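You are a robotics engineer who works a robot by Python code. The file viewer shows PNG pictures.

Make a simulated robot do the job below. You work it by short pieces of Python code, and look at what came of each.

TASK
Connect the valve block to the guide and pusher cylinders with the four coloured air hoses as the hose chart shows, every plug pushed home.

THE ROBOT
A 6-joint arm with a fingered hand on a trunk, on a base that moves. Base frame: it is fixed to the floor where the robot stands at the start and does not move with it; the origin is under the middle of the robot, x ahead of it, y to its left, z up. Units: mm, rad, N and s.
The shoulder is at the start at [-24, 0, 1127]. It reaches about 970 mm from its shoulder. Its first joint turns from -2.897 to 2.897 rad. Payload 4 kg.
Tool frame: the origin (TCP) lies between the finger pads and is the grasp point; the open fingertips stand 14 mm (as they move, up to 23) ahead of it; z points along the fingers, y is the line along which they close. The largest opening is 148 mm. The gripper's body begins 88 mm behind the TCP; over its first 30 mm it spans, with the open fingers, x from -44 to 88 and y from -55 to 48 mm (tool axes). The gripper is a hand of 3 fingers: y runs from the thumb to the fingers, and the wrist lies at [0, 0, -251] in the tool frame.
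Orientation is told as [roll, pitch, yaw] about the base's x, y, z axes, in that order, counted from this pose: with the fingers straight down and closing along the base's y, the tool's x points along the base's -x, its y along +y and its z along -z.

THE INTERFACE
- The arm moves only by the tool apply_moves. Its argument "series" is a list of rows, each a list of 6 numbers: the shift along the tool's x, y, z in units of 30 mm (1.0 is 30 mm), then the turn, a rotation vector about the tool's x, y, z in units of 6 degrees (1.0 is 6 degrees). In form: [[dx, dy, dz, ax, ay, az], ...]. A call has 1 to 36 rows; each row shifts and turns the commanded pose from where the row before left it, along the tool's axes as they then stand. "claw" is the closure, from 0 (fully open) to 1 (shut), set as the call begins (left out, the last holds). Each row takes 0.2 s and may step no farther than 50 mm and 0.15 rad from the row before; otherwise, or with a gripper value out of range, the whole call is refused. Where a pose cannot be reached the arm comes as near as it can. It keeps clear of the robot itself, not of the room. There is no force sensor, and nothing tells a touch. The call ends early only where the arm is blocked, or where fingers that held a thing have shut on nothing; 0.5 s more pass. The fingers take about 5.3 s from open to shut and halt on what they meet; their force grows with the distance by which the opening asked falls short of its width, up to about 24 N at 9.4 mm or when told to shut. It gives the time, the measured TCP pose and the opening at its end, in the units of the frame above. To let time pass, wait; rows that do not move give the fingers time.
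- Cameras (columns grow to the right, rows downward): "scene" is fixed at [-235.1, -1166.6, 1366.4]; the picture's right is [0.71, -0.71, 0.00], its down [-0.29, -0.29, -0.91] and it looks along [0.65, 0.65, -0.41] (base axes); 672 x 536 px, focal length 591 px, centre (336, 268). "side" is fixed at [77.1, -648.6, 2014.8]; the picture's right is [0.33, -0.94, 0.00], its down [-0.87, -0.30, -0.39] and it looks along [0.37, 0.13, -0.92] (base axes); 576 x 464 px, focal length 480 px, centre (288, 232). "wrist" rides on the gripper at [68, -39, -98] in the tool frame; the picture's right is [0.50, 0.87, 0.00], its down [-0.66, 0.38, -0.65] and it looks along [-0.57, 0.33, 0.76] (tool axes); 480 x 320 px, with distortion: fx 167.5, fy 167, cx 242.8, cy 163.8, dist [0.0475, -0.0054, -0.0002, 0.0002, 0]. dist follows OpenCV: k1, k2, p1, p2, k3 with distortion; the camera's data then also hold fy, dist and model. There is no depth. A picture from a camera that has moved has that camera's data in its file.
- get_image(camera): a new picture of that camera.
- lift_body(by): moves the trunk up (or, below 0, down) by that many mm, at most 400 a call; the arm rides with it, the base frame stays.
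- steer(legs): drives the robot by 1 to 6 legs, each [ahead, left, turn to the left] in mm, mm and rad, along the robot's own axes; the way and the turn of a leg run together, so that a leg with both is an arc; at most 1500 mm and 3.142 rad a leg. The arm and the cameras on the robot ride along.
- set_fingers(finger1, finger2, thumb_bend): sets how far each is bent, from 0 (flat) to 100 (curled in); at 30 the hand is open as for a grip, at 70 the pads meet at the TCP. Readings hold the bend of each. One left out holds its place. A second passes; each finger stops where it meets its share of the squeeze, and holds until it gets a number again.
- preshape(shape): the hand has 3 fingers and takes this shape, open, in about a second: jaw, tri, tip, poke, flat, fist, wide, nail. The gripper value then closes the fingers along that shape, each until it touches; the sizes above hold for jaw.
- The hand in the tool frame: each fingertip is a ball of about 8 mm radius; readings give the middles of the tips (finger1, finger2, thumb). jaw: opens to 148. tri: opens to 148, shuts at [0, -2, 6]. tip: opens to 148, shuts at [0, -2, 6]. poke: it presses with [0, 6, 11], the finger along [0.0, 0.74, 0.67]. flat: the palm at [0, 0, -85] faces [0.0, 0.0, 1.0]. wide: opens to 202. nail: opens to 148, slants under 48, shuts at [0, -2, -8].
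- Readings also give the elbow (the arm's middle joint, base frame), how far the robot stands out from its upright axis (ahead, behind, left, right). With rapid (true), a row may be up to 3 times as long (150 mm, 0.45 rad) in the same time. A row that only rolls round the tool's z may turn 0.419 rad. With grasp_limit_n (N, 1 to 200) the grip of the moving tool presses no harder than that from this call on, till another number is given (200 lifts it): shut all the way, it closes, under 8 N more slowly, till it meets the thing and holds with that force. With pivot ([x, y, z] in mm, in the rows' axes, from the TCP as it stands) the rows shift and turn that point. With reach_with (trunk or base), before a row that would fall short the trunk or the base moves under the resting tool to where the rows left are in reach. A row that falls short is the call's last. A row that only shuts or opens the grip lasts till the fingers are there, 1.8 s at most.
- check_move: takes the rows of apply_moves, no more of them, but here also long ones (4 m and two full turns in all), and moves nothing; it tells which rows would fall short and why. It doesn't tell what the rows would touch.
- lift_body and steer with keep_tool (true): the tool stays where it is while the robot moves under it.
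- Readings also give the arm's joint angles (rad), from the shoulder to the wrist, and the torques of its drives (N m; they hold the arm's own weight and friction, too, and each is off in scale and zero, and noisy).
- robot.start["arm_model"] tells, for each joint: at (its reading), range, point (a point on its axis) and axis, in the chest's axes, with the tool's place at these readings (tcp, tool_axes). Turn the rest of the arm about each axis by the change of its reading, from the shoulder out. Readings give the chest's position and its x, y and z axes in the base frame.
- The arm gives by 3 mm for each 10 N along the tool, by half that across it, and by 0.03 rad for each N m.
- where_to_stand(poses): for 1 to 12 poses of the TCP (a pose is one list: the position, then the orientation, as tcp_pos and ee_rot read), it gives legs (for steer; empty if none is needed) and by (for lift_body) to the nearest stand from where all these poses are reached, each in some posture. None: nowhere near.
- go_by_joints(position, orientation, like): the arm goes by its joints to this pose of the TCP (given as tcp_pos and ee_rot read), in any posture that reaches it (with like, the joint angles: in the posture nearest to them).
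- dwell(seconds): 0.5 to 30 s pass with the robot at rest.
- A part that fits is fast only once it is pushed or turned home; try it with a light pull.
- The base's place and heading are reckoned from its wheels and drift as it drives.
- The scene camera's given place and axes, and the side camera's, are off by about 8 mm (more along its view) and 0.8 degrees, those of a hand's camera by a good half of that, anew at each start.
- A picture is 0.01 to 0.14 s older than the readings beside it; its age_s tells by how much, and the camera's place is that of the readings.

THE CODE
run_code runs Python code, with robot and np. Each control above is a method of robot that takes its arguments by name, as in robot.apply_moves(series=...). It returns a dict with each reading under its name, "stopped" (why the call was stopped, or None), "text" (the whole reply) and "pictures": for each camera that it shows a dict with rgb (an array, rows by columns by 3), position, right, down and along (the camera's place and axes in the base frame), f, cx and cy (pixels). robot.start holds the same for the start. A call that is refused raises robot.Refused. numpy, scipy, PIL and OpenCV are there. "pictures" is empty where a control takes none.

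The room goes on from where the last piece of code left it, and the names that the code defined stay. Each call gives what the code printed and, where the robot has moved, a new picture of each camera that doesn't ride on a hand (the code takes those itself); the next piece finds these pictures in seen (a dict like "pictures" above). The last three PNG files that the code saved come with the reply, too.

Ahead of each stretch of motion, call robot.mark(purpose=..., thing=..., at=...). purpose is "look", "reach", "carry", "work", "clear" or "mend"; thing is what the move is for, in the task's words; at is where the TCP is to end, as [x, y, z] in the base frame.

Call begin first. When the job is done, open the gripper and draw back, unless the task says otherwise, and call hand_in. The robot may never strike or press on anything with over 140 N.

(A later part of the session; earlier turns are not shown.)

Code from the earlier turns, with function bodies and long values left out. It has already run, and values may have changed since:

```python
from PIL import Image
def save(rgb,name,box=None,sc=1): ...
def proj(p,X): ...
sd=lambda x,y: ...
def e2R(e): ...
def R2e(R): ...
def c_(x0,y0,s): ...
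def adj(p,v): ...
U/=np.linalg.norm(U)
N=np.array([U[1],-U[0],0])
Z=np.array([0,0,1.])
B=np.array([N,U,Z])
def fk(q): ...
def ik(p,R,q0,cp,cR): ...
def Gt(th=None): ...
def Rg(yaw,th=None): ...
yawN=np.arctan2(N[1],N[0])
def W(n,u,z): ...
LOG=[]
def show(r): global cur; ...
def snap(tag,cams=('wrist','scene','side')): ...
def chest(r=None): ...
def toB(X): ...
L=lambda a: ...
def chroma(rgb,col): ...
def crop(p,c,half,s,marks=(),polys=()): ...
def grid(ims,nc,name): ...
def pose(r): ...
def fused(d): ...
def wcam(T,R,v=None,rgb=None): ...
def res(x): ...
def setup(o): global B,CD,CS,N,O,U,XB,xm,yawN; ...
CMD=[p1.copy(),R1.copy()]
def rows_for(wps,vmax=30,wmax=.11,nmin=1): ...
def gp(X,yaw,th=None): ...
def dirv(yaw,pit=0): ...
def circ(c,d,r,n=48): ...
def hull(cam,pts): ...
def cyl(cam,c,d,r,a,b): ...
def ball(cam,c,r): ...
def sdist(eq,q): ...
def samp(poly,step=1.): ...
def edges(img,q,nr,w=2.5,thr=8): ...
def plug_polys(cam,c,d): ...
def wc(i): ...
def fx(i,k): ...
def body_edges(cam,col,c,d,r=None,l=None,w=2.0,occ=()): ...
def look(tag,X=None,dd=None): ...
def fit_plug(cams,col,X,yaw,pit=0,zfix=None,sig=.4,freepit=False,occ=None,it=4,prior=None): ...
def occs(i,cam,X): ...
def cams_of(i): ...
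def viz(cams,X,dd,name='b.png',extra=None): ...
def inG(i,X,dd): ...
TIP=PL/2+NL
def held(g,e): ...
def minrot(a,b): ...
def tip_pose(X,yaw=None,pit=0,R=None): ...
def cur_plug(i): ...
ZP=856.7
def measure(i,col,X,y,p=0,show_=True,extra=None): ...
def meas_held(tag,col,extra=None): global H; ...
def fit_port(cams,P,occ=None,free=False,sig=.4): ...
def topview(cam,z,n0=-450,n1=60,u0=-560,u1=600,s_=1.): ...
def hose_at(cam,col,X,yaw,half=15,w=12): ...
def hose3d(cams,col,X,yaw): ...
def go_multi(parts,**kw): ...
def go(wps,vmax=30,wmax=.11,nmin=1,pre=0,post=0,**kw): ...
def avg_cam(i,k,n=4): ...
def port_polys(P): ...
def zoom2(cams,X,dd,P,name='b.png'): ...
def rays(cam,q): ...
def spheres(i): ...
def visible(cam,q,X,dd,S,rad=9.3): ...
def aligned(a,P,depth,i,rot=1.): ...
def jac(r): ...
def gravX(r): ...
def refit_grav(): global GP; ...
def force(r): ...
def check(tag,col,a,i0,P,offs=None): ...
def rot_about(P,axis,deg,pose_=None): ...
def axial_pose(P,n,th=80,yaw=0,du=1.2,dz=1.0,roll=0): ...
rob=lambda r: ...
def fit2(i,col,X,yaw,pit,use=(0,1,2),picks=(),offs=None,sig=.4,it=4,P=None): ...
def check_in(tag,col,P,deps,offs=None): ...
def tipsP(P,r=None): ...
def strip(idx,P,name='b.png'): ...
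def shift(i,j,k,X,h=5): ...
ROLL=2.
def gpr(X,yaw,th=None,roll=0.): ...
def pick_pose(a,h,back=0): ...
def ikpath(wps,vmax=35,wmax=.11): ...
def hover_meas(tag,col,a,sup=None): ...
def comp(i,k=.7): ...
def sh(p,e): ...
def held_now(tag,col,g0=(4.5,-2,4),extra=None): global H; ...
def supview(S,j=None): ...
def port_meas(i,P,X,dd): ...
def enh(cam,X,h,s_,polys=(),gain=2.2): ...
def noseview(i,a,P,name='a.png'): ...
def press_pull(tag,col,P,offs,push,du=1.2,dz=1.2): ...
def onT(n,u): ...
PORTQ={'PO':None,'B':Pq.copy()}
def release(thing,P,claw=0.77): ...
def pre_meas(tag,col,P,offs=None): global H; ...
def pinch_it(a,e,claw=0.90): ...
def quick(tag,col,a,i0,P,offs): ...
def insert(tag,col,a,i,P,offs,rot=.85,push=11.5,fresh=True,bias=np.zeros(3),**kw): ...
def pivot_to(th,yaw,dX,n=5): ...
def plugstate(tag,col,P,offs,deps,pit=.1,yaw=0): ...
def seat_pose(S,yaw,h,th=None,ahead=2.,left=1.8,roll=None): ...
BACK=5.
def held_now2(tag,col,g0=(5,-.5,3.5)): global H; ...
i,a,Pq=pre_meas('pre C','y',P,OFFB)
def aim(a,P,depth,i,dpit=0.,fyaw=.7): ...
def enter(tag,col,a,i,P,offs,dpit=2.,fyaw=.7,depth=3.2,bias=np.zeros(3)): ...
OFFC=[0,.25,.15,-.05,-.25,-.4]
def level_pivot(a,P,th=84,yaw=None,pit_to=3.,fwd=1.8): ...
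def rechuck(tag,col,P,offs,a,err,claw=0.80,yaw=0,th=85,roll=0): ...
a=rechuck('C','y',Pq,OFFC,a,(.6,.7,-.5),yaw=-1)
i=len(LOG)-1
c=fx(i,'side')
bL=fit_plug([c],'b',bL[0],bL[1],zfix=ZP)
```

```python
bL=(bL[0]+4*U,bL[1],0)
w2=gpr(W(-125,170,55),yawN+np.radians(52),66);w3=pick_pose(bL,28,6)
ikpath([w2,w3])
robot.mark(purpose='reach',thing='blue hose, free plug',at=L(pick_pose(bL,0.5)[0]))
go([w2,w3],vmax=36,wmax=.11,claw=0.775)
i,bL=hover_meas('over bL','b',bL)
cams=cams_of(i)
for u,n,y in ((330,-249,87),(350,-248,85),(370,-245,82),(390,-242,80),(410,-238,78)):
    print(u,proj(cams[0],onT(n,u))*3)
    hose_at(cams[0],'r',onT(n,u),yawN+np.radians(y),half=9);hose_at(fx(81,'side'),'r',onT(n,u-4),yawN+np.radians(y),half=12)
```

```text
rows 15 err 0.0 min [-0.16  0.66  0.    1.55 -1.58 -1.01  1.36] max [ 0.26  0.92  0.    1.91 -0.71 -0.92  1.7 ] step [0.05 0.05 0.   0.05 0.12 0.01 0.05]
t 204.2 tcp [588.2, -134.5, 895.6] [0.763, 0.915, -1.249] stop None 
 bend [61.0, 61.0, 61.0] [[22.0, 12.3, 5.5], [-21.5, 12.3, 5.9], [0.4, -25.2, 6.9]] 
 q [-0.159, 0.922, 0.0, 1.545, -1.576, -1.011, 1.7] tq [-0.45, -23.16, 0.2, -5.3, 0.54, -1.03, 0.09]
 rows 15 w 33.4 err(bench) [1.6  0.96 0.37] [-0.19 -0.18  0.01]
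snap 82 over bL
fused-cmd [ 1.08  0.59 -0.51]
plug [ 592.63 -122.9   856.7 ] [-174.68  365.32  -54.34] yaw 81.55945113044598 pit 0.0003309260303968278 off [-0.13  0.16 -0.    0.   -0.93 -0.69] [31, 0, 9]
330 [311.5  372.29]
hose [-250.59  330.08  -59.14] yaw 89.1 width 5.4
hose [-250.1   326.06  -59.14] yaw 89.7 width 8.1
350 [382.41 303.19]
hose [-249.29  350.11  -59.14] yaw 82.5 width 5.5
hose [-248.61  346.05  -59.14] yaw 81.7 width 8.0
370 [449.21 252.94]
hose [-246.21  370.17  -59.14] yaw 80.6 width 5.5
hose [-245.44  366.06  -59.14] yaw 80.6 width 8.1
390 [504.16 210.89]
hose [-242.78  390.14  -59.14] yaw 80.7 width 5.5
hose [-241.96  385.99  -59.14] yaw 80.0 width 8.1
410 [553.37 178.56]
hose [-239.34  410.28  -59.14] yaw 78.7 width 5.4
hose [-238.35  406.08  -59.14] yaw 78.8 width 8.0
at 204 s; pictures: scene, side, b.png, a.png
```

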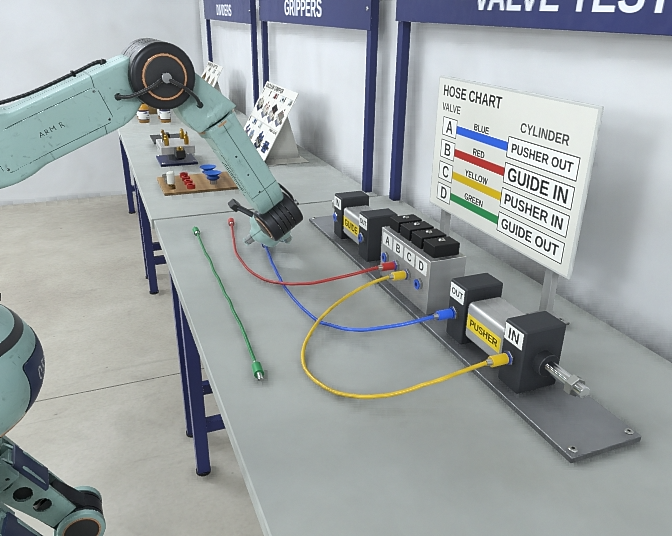

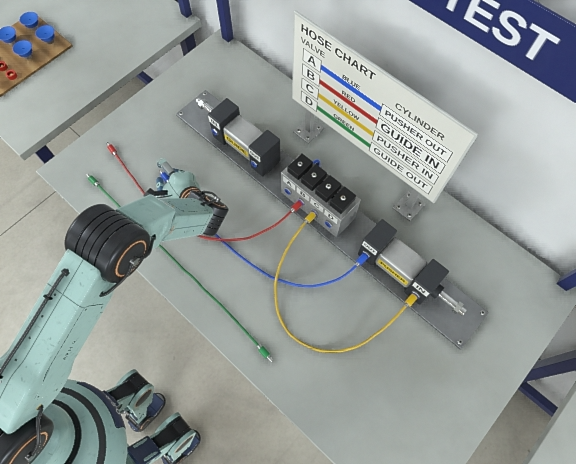

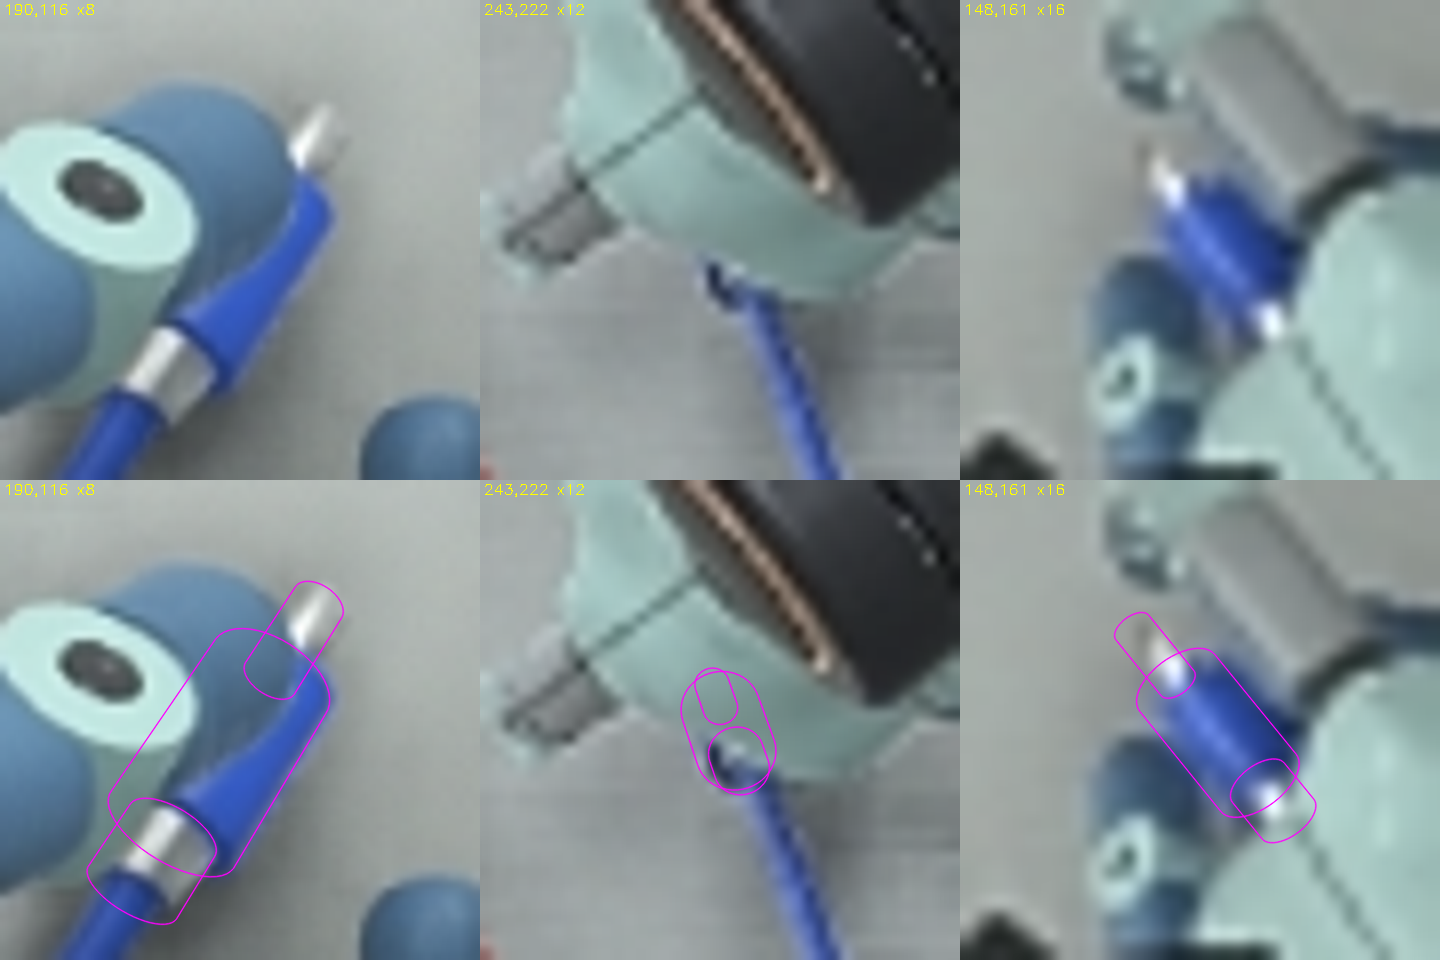

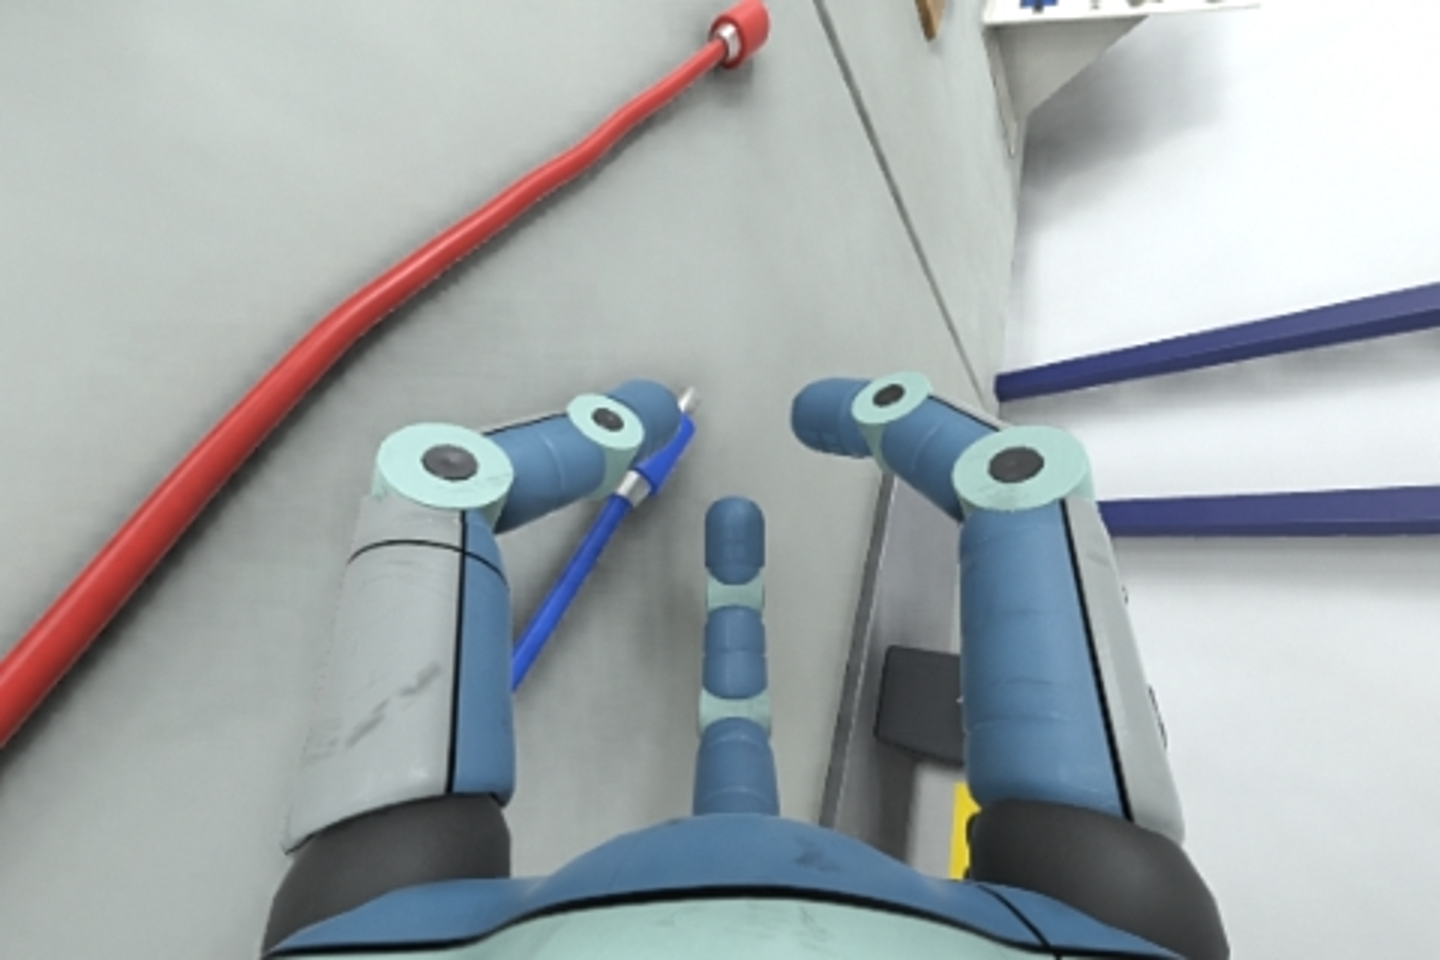

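```python
def hose_seat(name,col,a,i,S,ys,eadd=np.zeros(3)):
    e=comp(i);ikpath([pick_pose(a,5.5),seat_pose(S,ys,14,55),seat_pose(S,ys,0,55)])
    lat=pinch_it(a,e,0.895);e=e+eadd
    robot.mark(purpose='carry',thing=name,at=L(seat_pose(S,ys,0,55)[0]))
    X0=a[0]-BACK*dirv(a[1]);v=S-X0;v*=10/np.linalg.norm(v);mid=[gpr(X0+v+13*Z,a[1]+.1*(ys-a[1]),62,ROLL)]
    go_multi([(mid+[sh(seat_pose(S,ys,14,55,1.,-lat,3.5),e)],30,.115,4),([sh(seat_pose(S,ys,-2.2,55,1.,-lat,3.5),e)],30,.11,3)]);print(force(cur))
    return held_now2('on hose',col)
i,a=hose_seat('blue hose, free plug','b',bL,i,onT(-248.4,355),yawN+np.radians(111),.3*N)
```

```text
rows 8 err 0.0 min [-0.2   0.95  0.    1.36 -2.12 -1.19  1.69] max [-0.16  0.99  0.    1.52 -1.57 -1.01  1.83] step [0.01 0.03 0.   0.05 0.12 0.04 0.04]
t 205.4 tcp [591.0, -128.4, 872.5] [0.762, 0.916, -1.24] stop None 
 bend [61.0, 61.0, 61.0] [[22.0, 12.3, 5.5], [-19.3, 13.3, 6.8], [0.4, -25.2, 6.9]] 
 q [-0.169, 0.974, 0.0, 1.506, -1.567, -1.007, 1.682] tq [-0.73, -23.34, 0.03, -4.58, 0.55, -0.7, 0.03]
 rows 4 w 33.8 err(bench) [ 2.07  1.24 -0.89] [-0.17 -0.11 -0.03]
[ 0.55  0.94 -1.75]
t 206.9 tcp [590.5, -129.6, 869.5] [0.763, 0.916, -1.24] stop None 
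 bend [68.0, 67.0, 65.0] [[12.1, 7.8, 4.1], [-11.5, 8.6, 5.5], [-0.2, -16.2, 6.2]] 
 q [-0.169, 0.983, 0.0, 1.503, -1.564, -1.007, 1.677] tq [-0.58, -22.58, 0.26, -4.65, 0.32, -0.75, 0.11]
 rows 5 w 17.7 err(bench) [ 2.1  -0.06  1.51] [-0.15 -0.14 -0.07]
[-0.3   0.5  -1.88]
tips G [[8.5, -0.7, 21.7], [0.9, -13.2, 3.0], [0.4, 13.9, 0.4]] lat -0.43410346561913227
t 209.2 tcp [522.2, -102.8, 867.0] [0.559, 0.836, -0.879] stop None 
 bend [67.0, 67.0, 65.0] [[12.8, 7.0, 4.6], [-12.0, 9.8, 5.3], [-0.1, -14.9, 4.9]] 
 q [-0.208, 0.998, 0.0, 1.333, -2.128, -1.203, 1.857] tq [0.27, -21.0, 0.4, -4.03, -0.21, 0.5, 0.01]
 rows 9 w 17.6 err(bench) [1.7  1.5  1.52] [ 0.22  0.21 -0.26]
[ 0.76 -0.4  -7.45]
snap 83 on hose
fused-cmd [0.78 1.78 1.59] tips G [[9.0, 0.3, 21.6], [0.8, -14.5, 3.3], [-0.4, 12.9, 1.6]]
plug [524.7  -95.09 858.52] [-248.07  363.42  -52.52] yaw 114.71946617714052 pit -3.438380633470753 off [-0.  0.  0.  0.  0.  0.] [32, 0, 0]
fit2 c [-248.37  361.13  -50.61] tip [-259.32  385.23  -51.86] yaw 114.4 pit -2.7 sd [0.89 1.04] off [-0.06  0.4  -0.32 -0.13  0.   -0.  ] [44, 24, 2, 0] cost 7
in G [ 4.61 -2.16  4.89] yaw 3.5 pit 5.8 tip [30.92 -0.53  7.54]
tips along,left,up [[6.2, 1.0, 16.3], [-4.7, -12.0, -2.0], [-4.4, 15.5, -1.7]] z-ZP [19.7  1.9  2.2] 3.7
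at 209 s; pictures: scene, side, a.png, b.png
```

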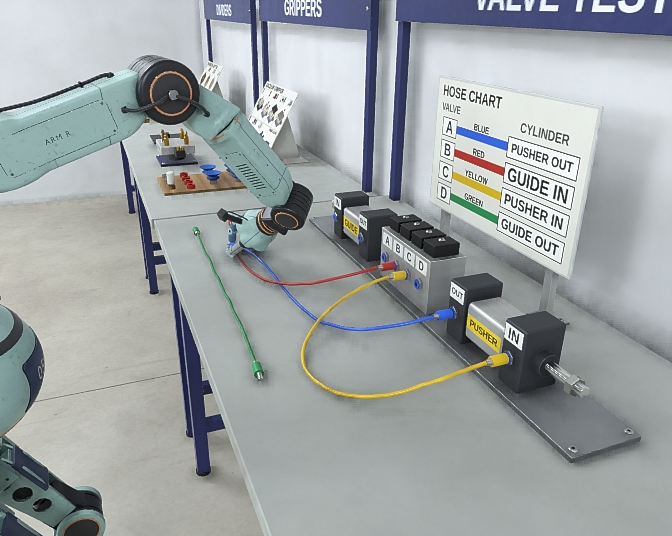

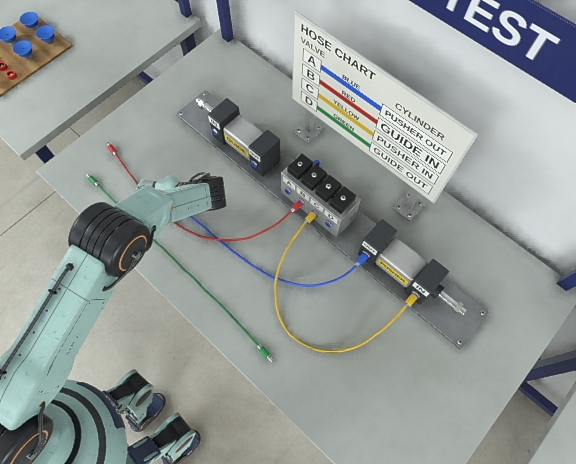

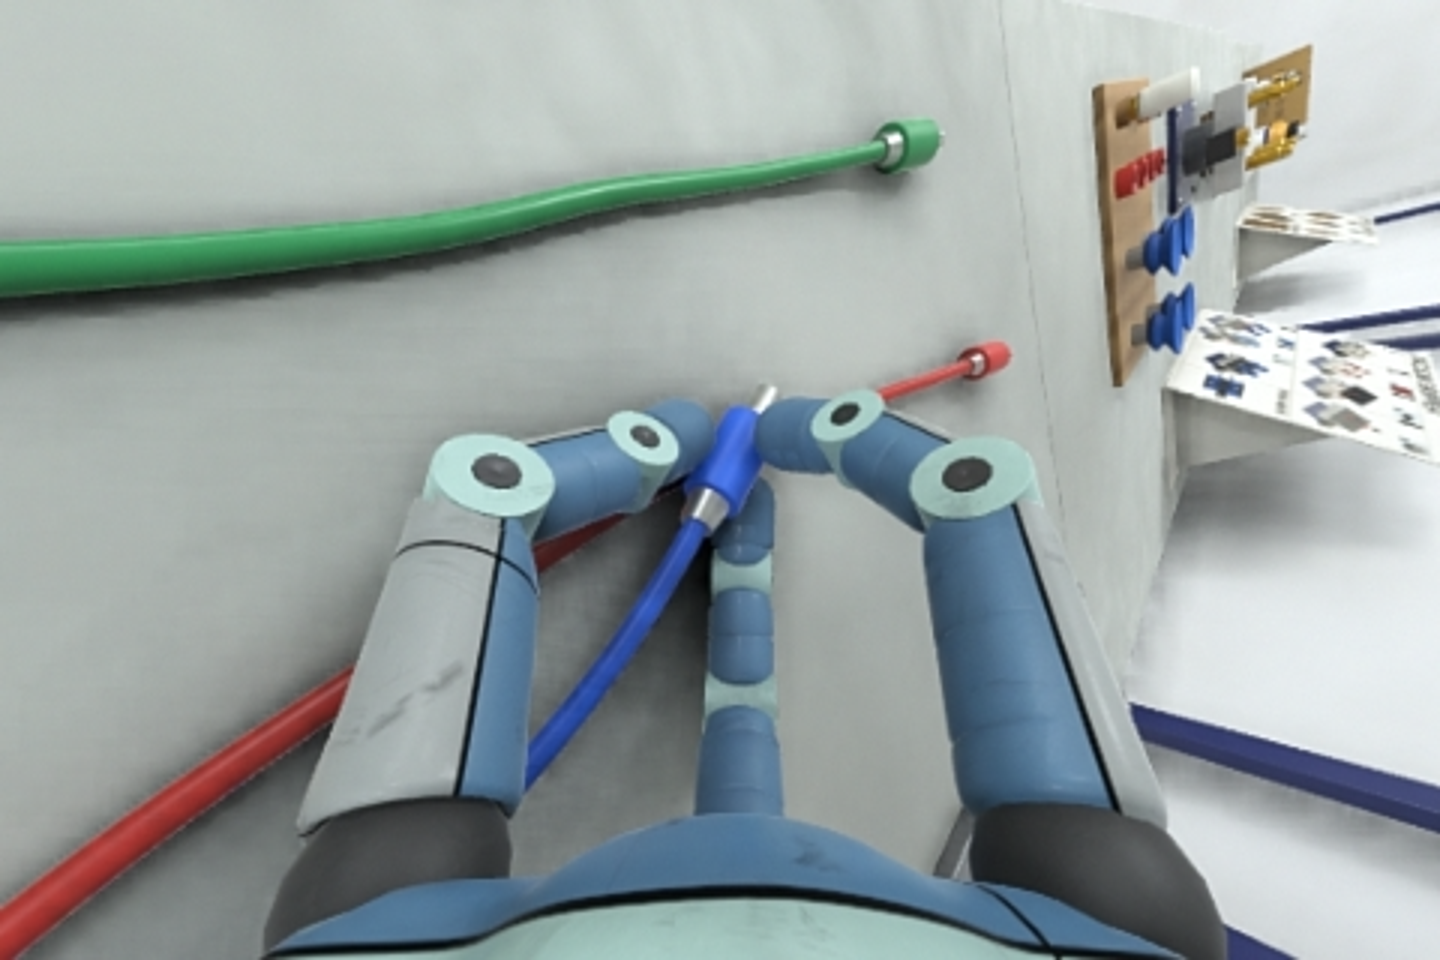

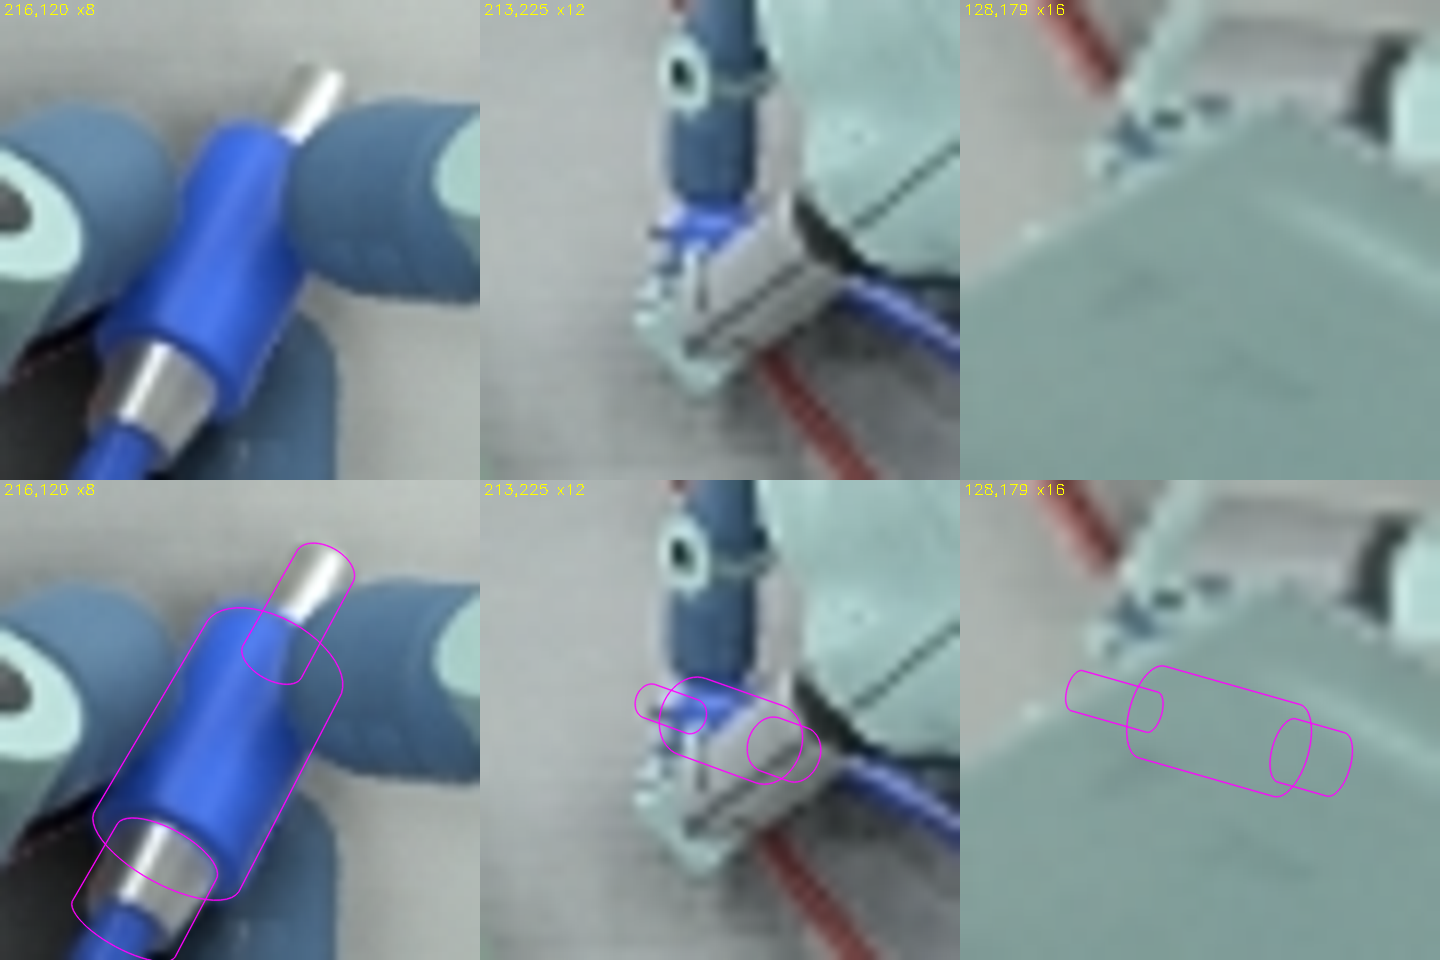

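```python
P=W(-1.8,69.8,-.4)
H=held(np.array([4.5,-1.5,4.3]),dirv(np.radians(3),np.radians(7)));Rf=Rg(yawN-np.radians(3),np.radians(68))
w0=gpr(onT(-243,350)+12*Z,yawN+np.radians(108),61,2);w1=gpr(onT(-200,318)+22*Z,yawN+np.radians(80),73);w2=gpr(onT(-150,240)+34*Z,yawN+np.radians(48),77);w2b=gpr(onT(-105,150)+56*Z,yawN+np.radians(22),77)
w3=tip_pose(P-34*N+6*U+12*Z,R=Rg(yawN+np.radians(2),np.radians(73)));w4=tip_pose(P-7*N+.5*Z-.5*U,R=Rf)
ikpath([w0,w1,w2,w2b,w3,w4])
robot.mark(purpose='carry',thing='blue hose plug to valve A',at=L(w4[0]))
go([w0,w1,w2,w2b,w3,w4],vmax=33,wmax=.11)
i,a,Pq=pre_meas('pre A','b',P,OFFC)
```

```text
rows 25 err 0.0 min [-0.19  0.8   0.    1.34 -2.09 -1.24  0.96] max [-0.04  1.    0.    2.03  0.19 -0.83  1.82] step [0.02 0.03 0.   0.07 0.14 0.07 0.07]
t 214.9 tcp [596.3, -444.5, 913.1] [0.89, 0.934, -2.615] stop None 
 bend [67.0, 66.0, 66.0] [[12.8, 7.0, 4.6], [-13.0, 7.2, 4.9], [-0.2, -16.0, 5.6]] 
 q [-0.091, 0.81, 0.0, 1.836, 0.197, -0.829, 0.96] tq [0.24, -22.48, 0.22, -5.43, 0.08, -1.15, -0.01]
 rows 25 w 16.1 err(bench) [-0.6   1.32  1.21] [ 0.1  -0.03 -0.04]
snap 84 pre A
fused-cmd [0.38 1.03 1.79] tips G [[9.0, 0.3, 21.6], [-0.5, -12.7, 1.5], [-0.1, 13.8, 0.7]]
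plug [ 602.17 -449.17  907.83] [-34.53  70.53  -3.21] yaw -9.093233621662106 pit 10.456769887199865 off [ 0.07  0.    0.09  0.34 -0.21 -0.12] [35, 12, 2]
port [ 631.69 -463.35  910.54] [-1.8  69.45 -0.5 ] [9.2 4.5 2.3] off [ 0.03  0.05 -0.1  -0.25 -0.26 -0.38] [(67, 30), (24, 7), (19, 0)]
fit2 c [-34.92  70.58  -2.93] tip [-9.44 67.75  3.77] yaw -6.3 pit 14.6 sd [0.67 0.87] off [ 0.46 -0.15  0.04  0.32 -0.25 -0.29] [45, 24, 16, 6] cost 9
in G [ 4.02 -1.26  4.57] yaw -3.2 pit 10.7 tip [30.02 -2.72  9.48]
tip-port [-7.65 -1.7   4.27]
at 216 s; pictures: scene, side, a.png, b.png, c.png
```

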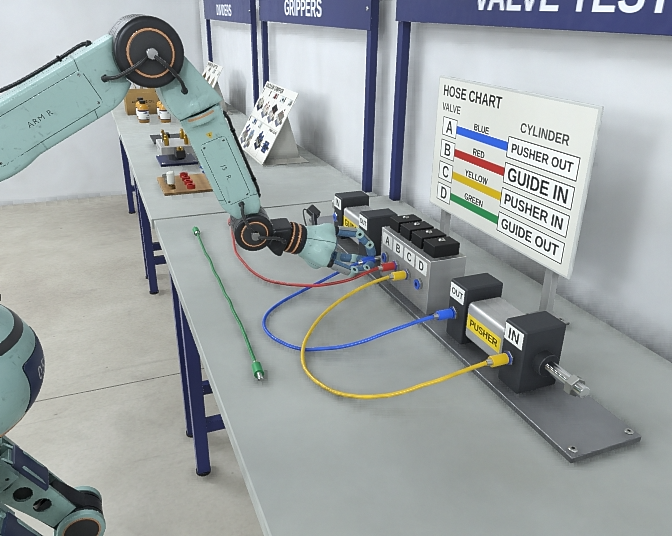

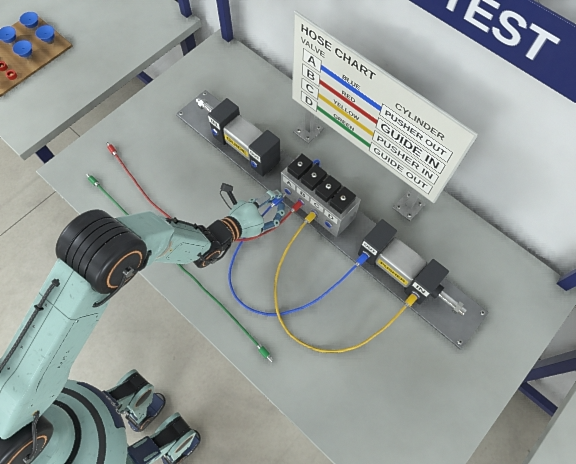

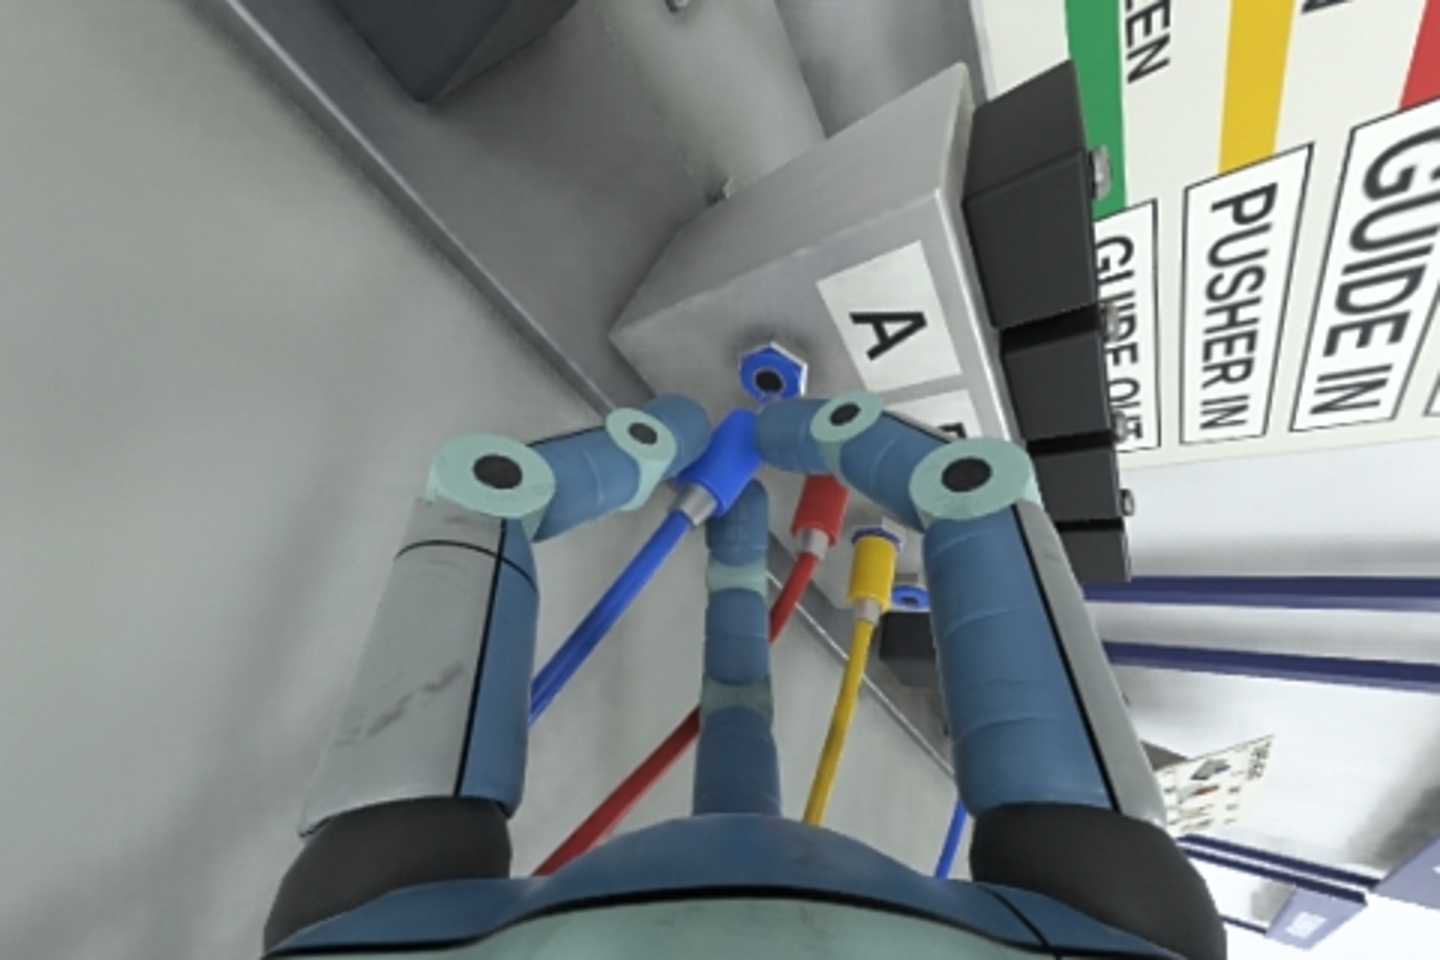

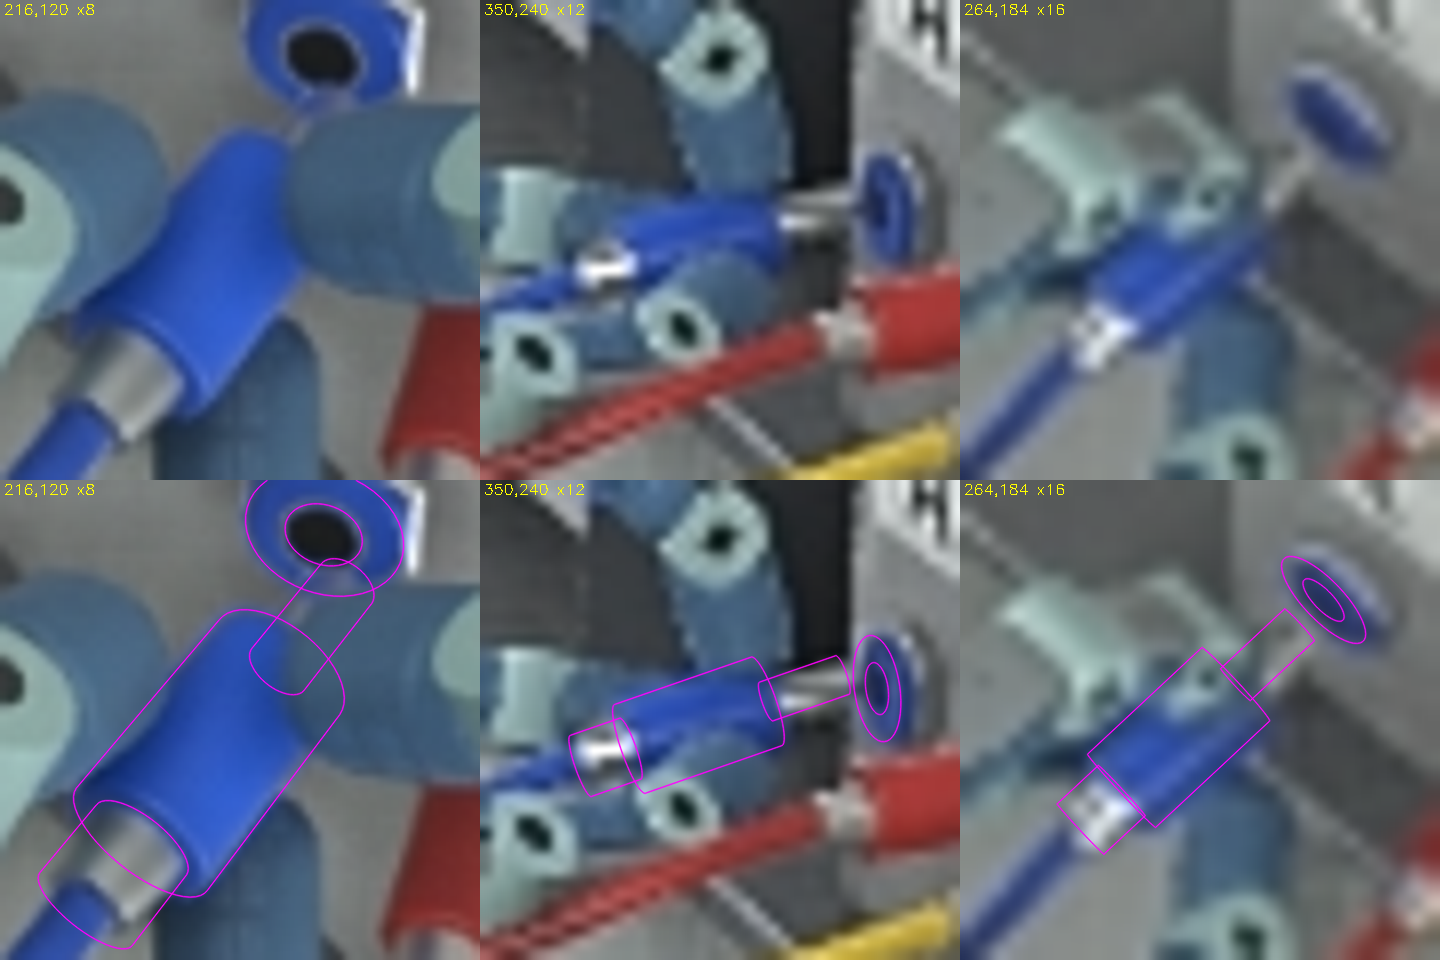

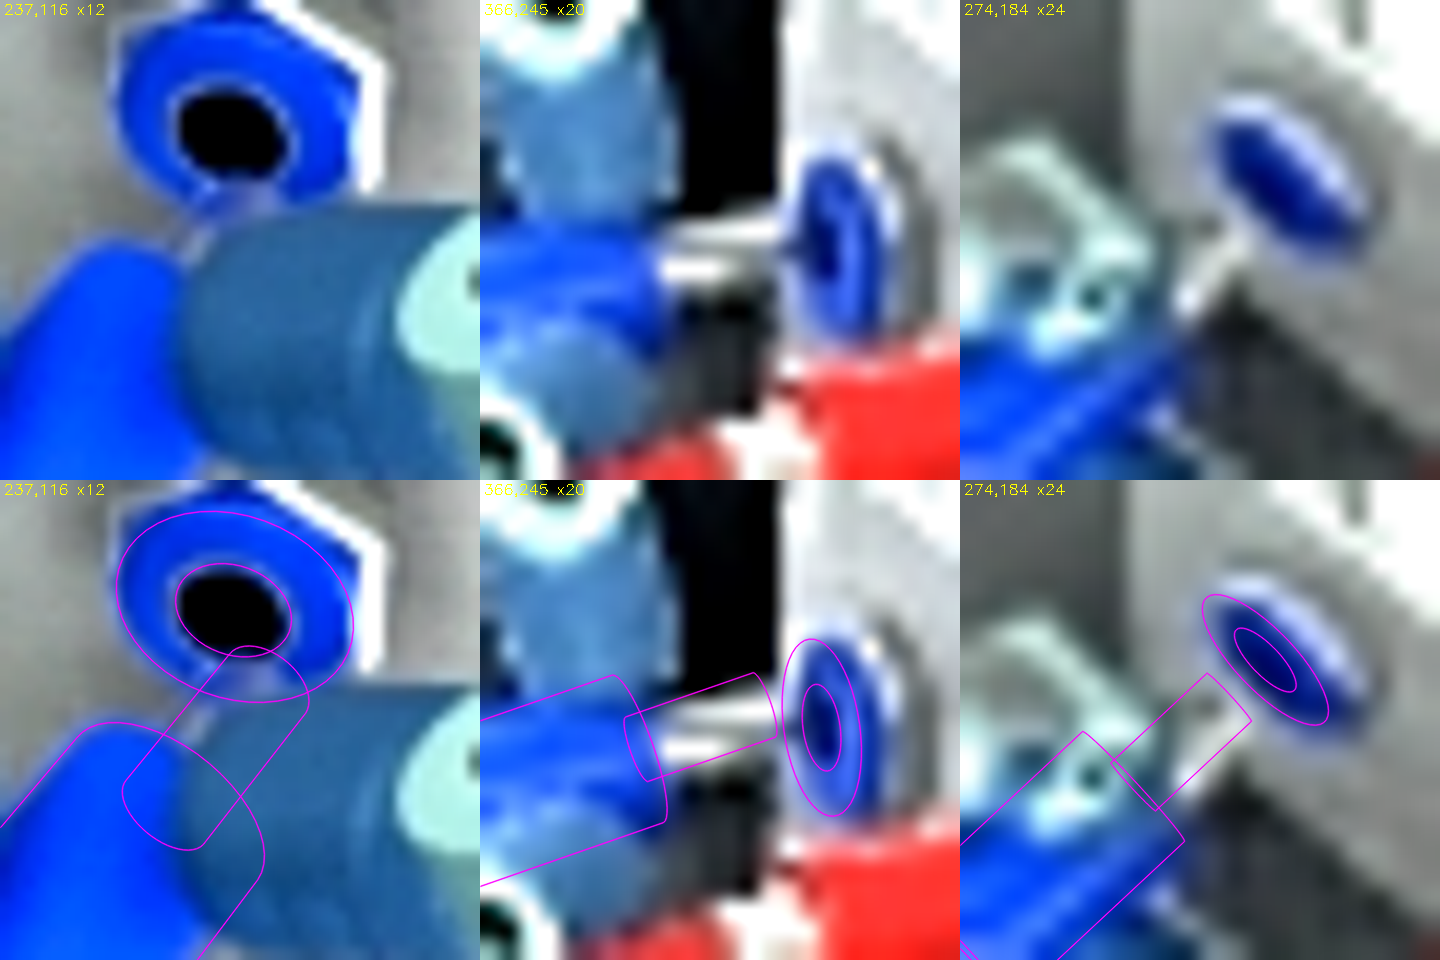

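```python
OFFA=[.1,0,-.05,-.15,-.26,-.38]
robot.mark(purpose='work',thing='blue hose plug into valve A',at=L(aligned(a,Pq,14,i)[0]))
i,a=enter('A','b',a,i,Pq,OFFA,dpit=0,fyaw=.5,bias=.1*Z+.3*U)
```

```text
snap 85 again A
fit2 c [-34.97  70.77  -2.74] tip [-9.44 67.94  3.81] yaw -6.3 pit 14.3 sd [0.68 0.88] off [ 0.51 -0.28 -0.05  0.21 -0.34 -0.31] [45, 23, 13, 6] cost 8
in G [ 4.01 -1.06  4.76] yaw -3.2 pit 10.3 tip [30.04 -2.52  9.51]
tip-port [-7.65 -1.51  4.31]
t 219.3 tcp [600.9, -447.9, 908.6] [0.89, 0.931, -2.567] stop None 
 bend [67.0, 66.0, 66.0] [[12.1, 6.4, 5.2], [-13.0, 7.2, 4.9], [-0.2, -16.0, 5.6]] 
 q [-0.07, 0.827, 0.0, 1.815, 0.11, -0.819, 0.995] tq [0.68, -22.34, 0.28, -5.57, -0.1, -1.29, 0.06]
 rows 3 w 16.6 err(bench) [-0.69 -0.    0.92] [-0.04  0.07 -0.46]
snap 86 mouth A
fit2 c [-30.27  71.22  -7.76] tip [-4.67 69.3  -1.19] yaw -4.3 pit 14.4 sd [0.68 0.92] off [ 0.45 -0.41 -0.16  0.2  -0.13 -0.24] [42, 24, 12, 4] cost 9
in G [ 3.78 -0.75  4.84] yaw -3.9 pit 10.4 tip [29.78 -2.52  9.65]
tip-port [-2.87 -0.15 -0.68]
t 222.4 tcp [607.0, -448.2, 909.2] [0.892, 0.933, -2.566] stop None 
 bend [67.0, 66.0, 66.0] [[11.9, 7.2, 4.4], [-13.0, 7.2, 4.9], [-0.2, -16.0, 5.6]] 
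 q [-0.07, 0.831, 0.0, 1.798, 0.11, -0.806, 0.993] tq [0.37, -21.82, 0.12, -6.1, 0.01, -1.22, 0.04]
 rows 4 w 16.6 err(bench) [-1.05  1.73  0.74] [ 0.02 -0.05 -0.49]
  tips [[-19.4, 3.6, 9.9], [-27.1, -8.8, -10.3], [-26.5, 17.7, -11.0]] mean [-24.3   4.1  -3.8] r [13.9 14.9 16. ] F [ 5.  -0.1 -2. ]
snap 87 in A
fit2 c [-25.51  72.64  -7.26] tip [-0.25 70.36  0.4 ] yaw -5.2 pit 16.8 sd [0.71 0.96] off [ 0.38 -0.11  0.01  0.2  -0.31 -0.44] [43, 22, 14, 4] cost 5
in G [ 2.8  -1.02  4.55] yaw -4.8 pit 12.8 tip [28.54 -3.19 10.45]
tip-port [1.55 0.91 0.91]
at 222 s; pictures: scene, side, a.png, b.png
```

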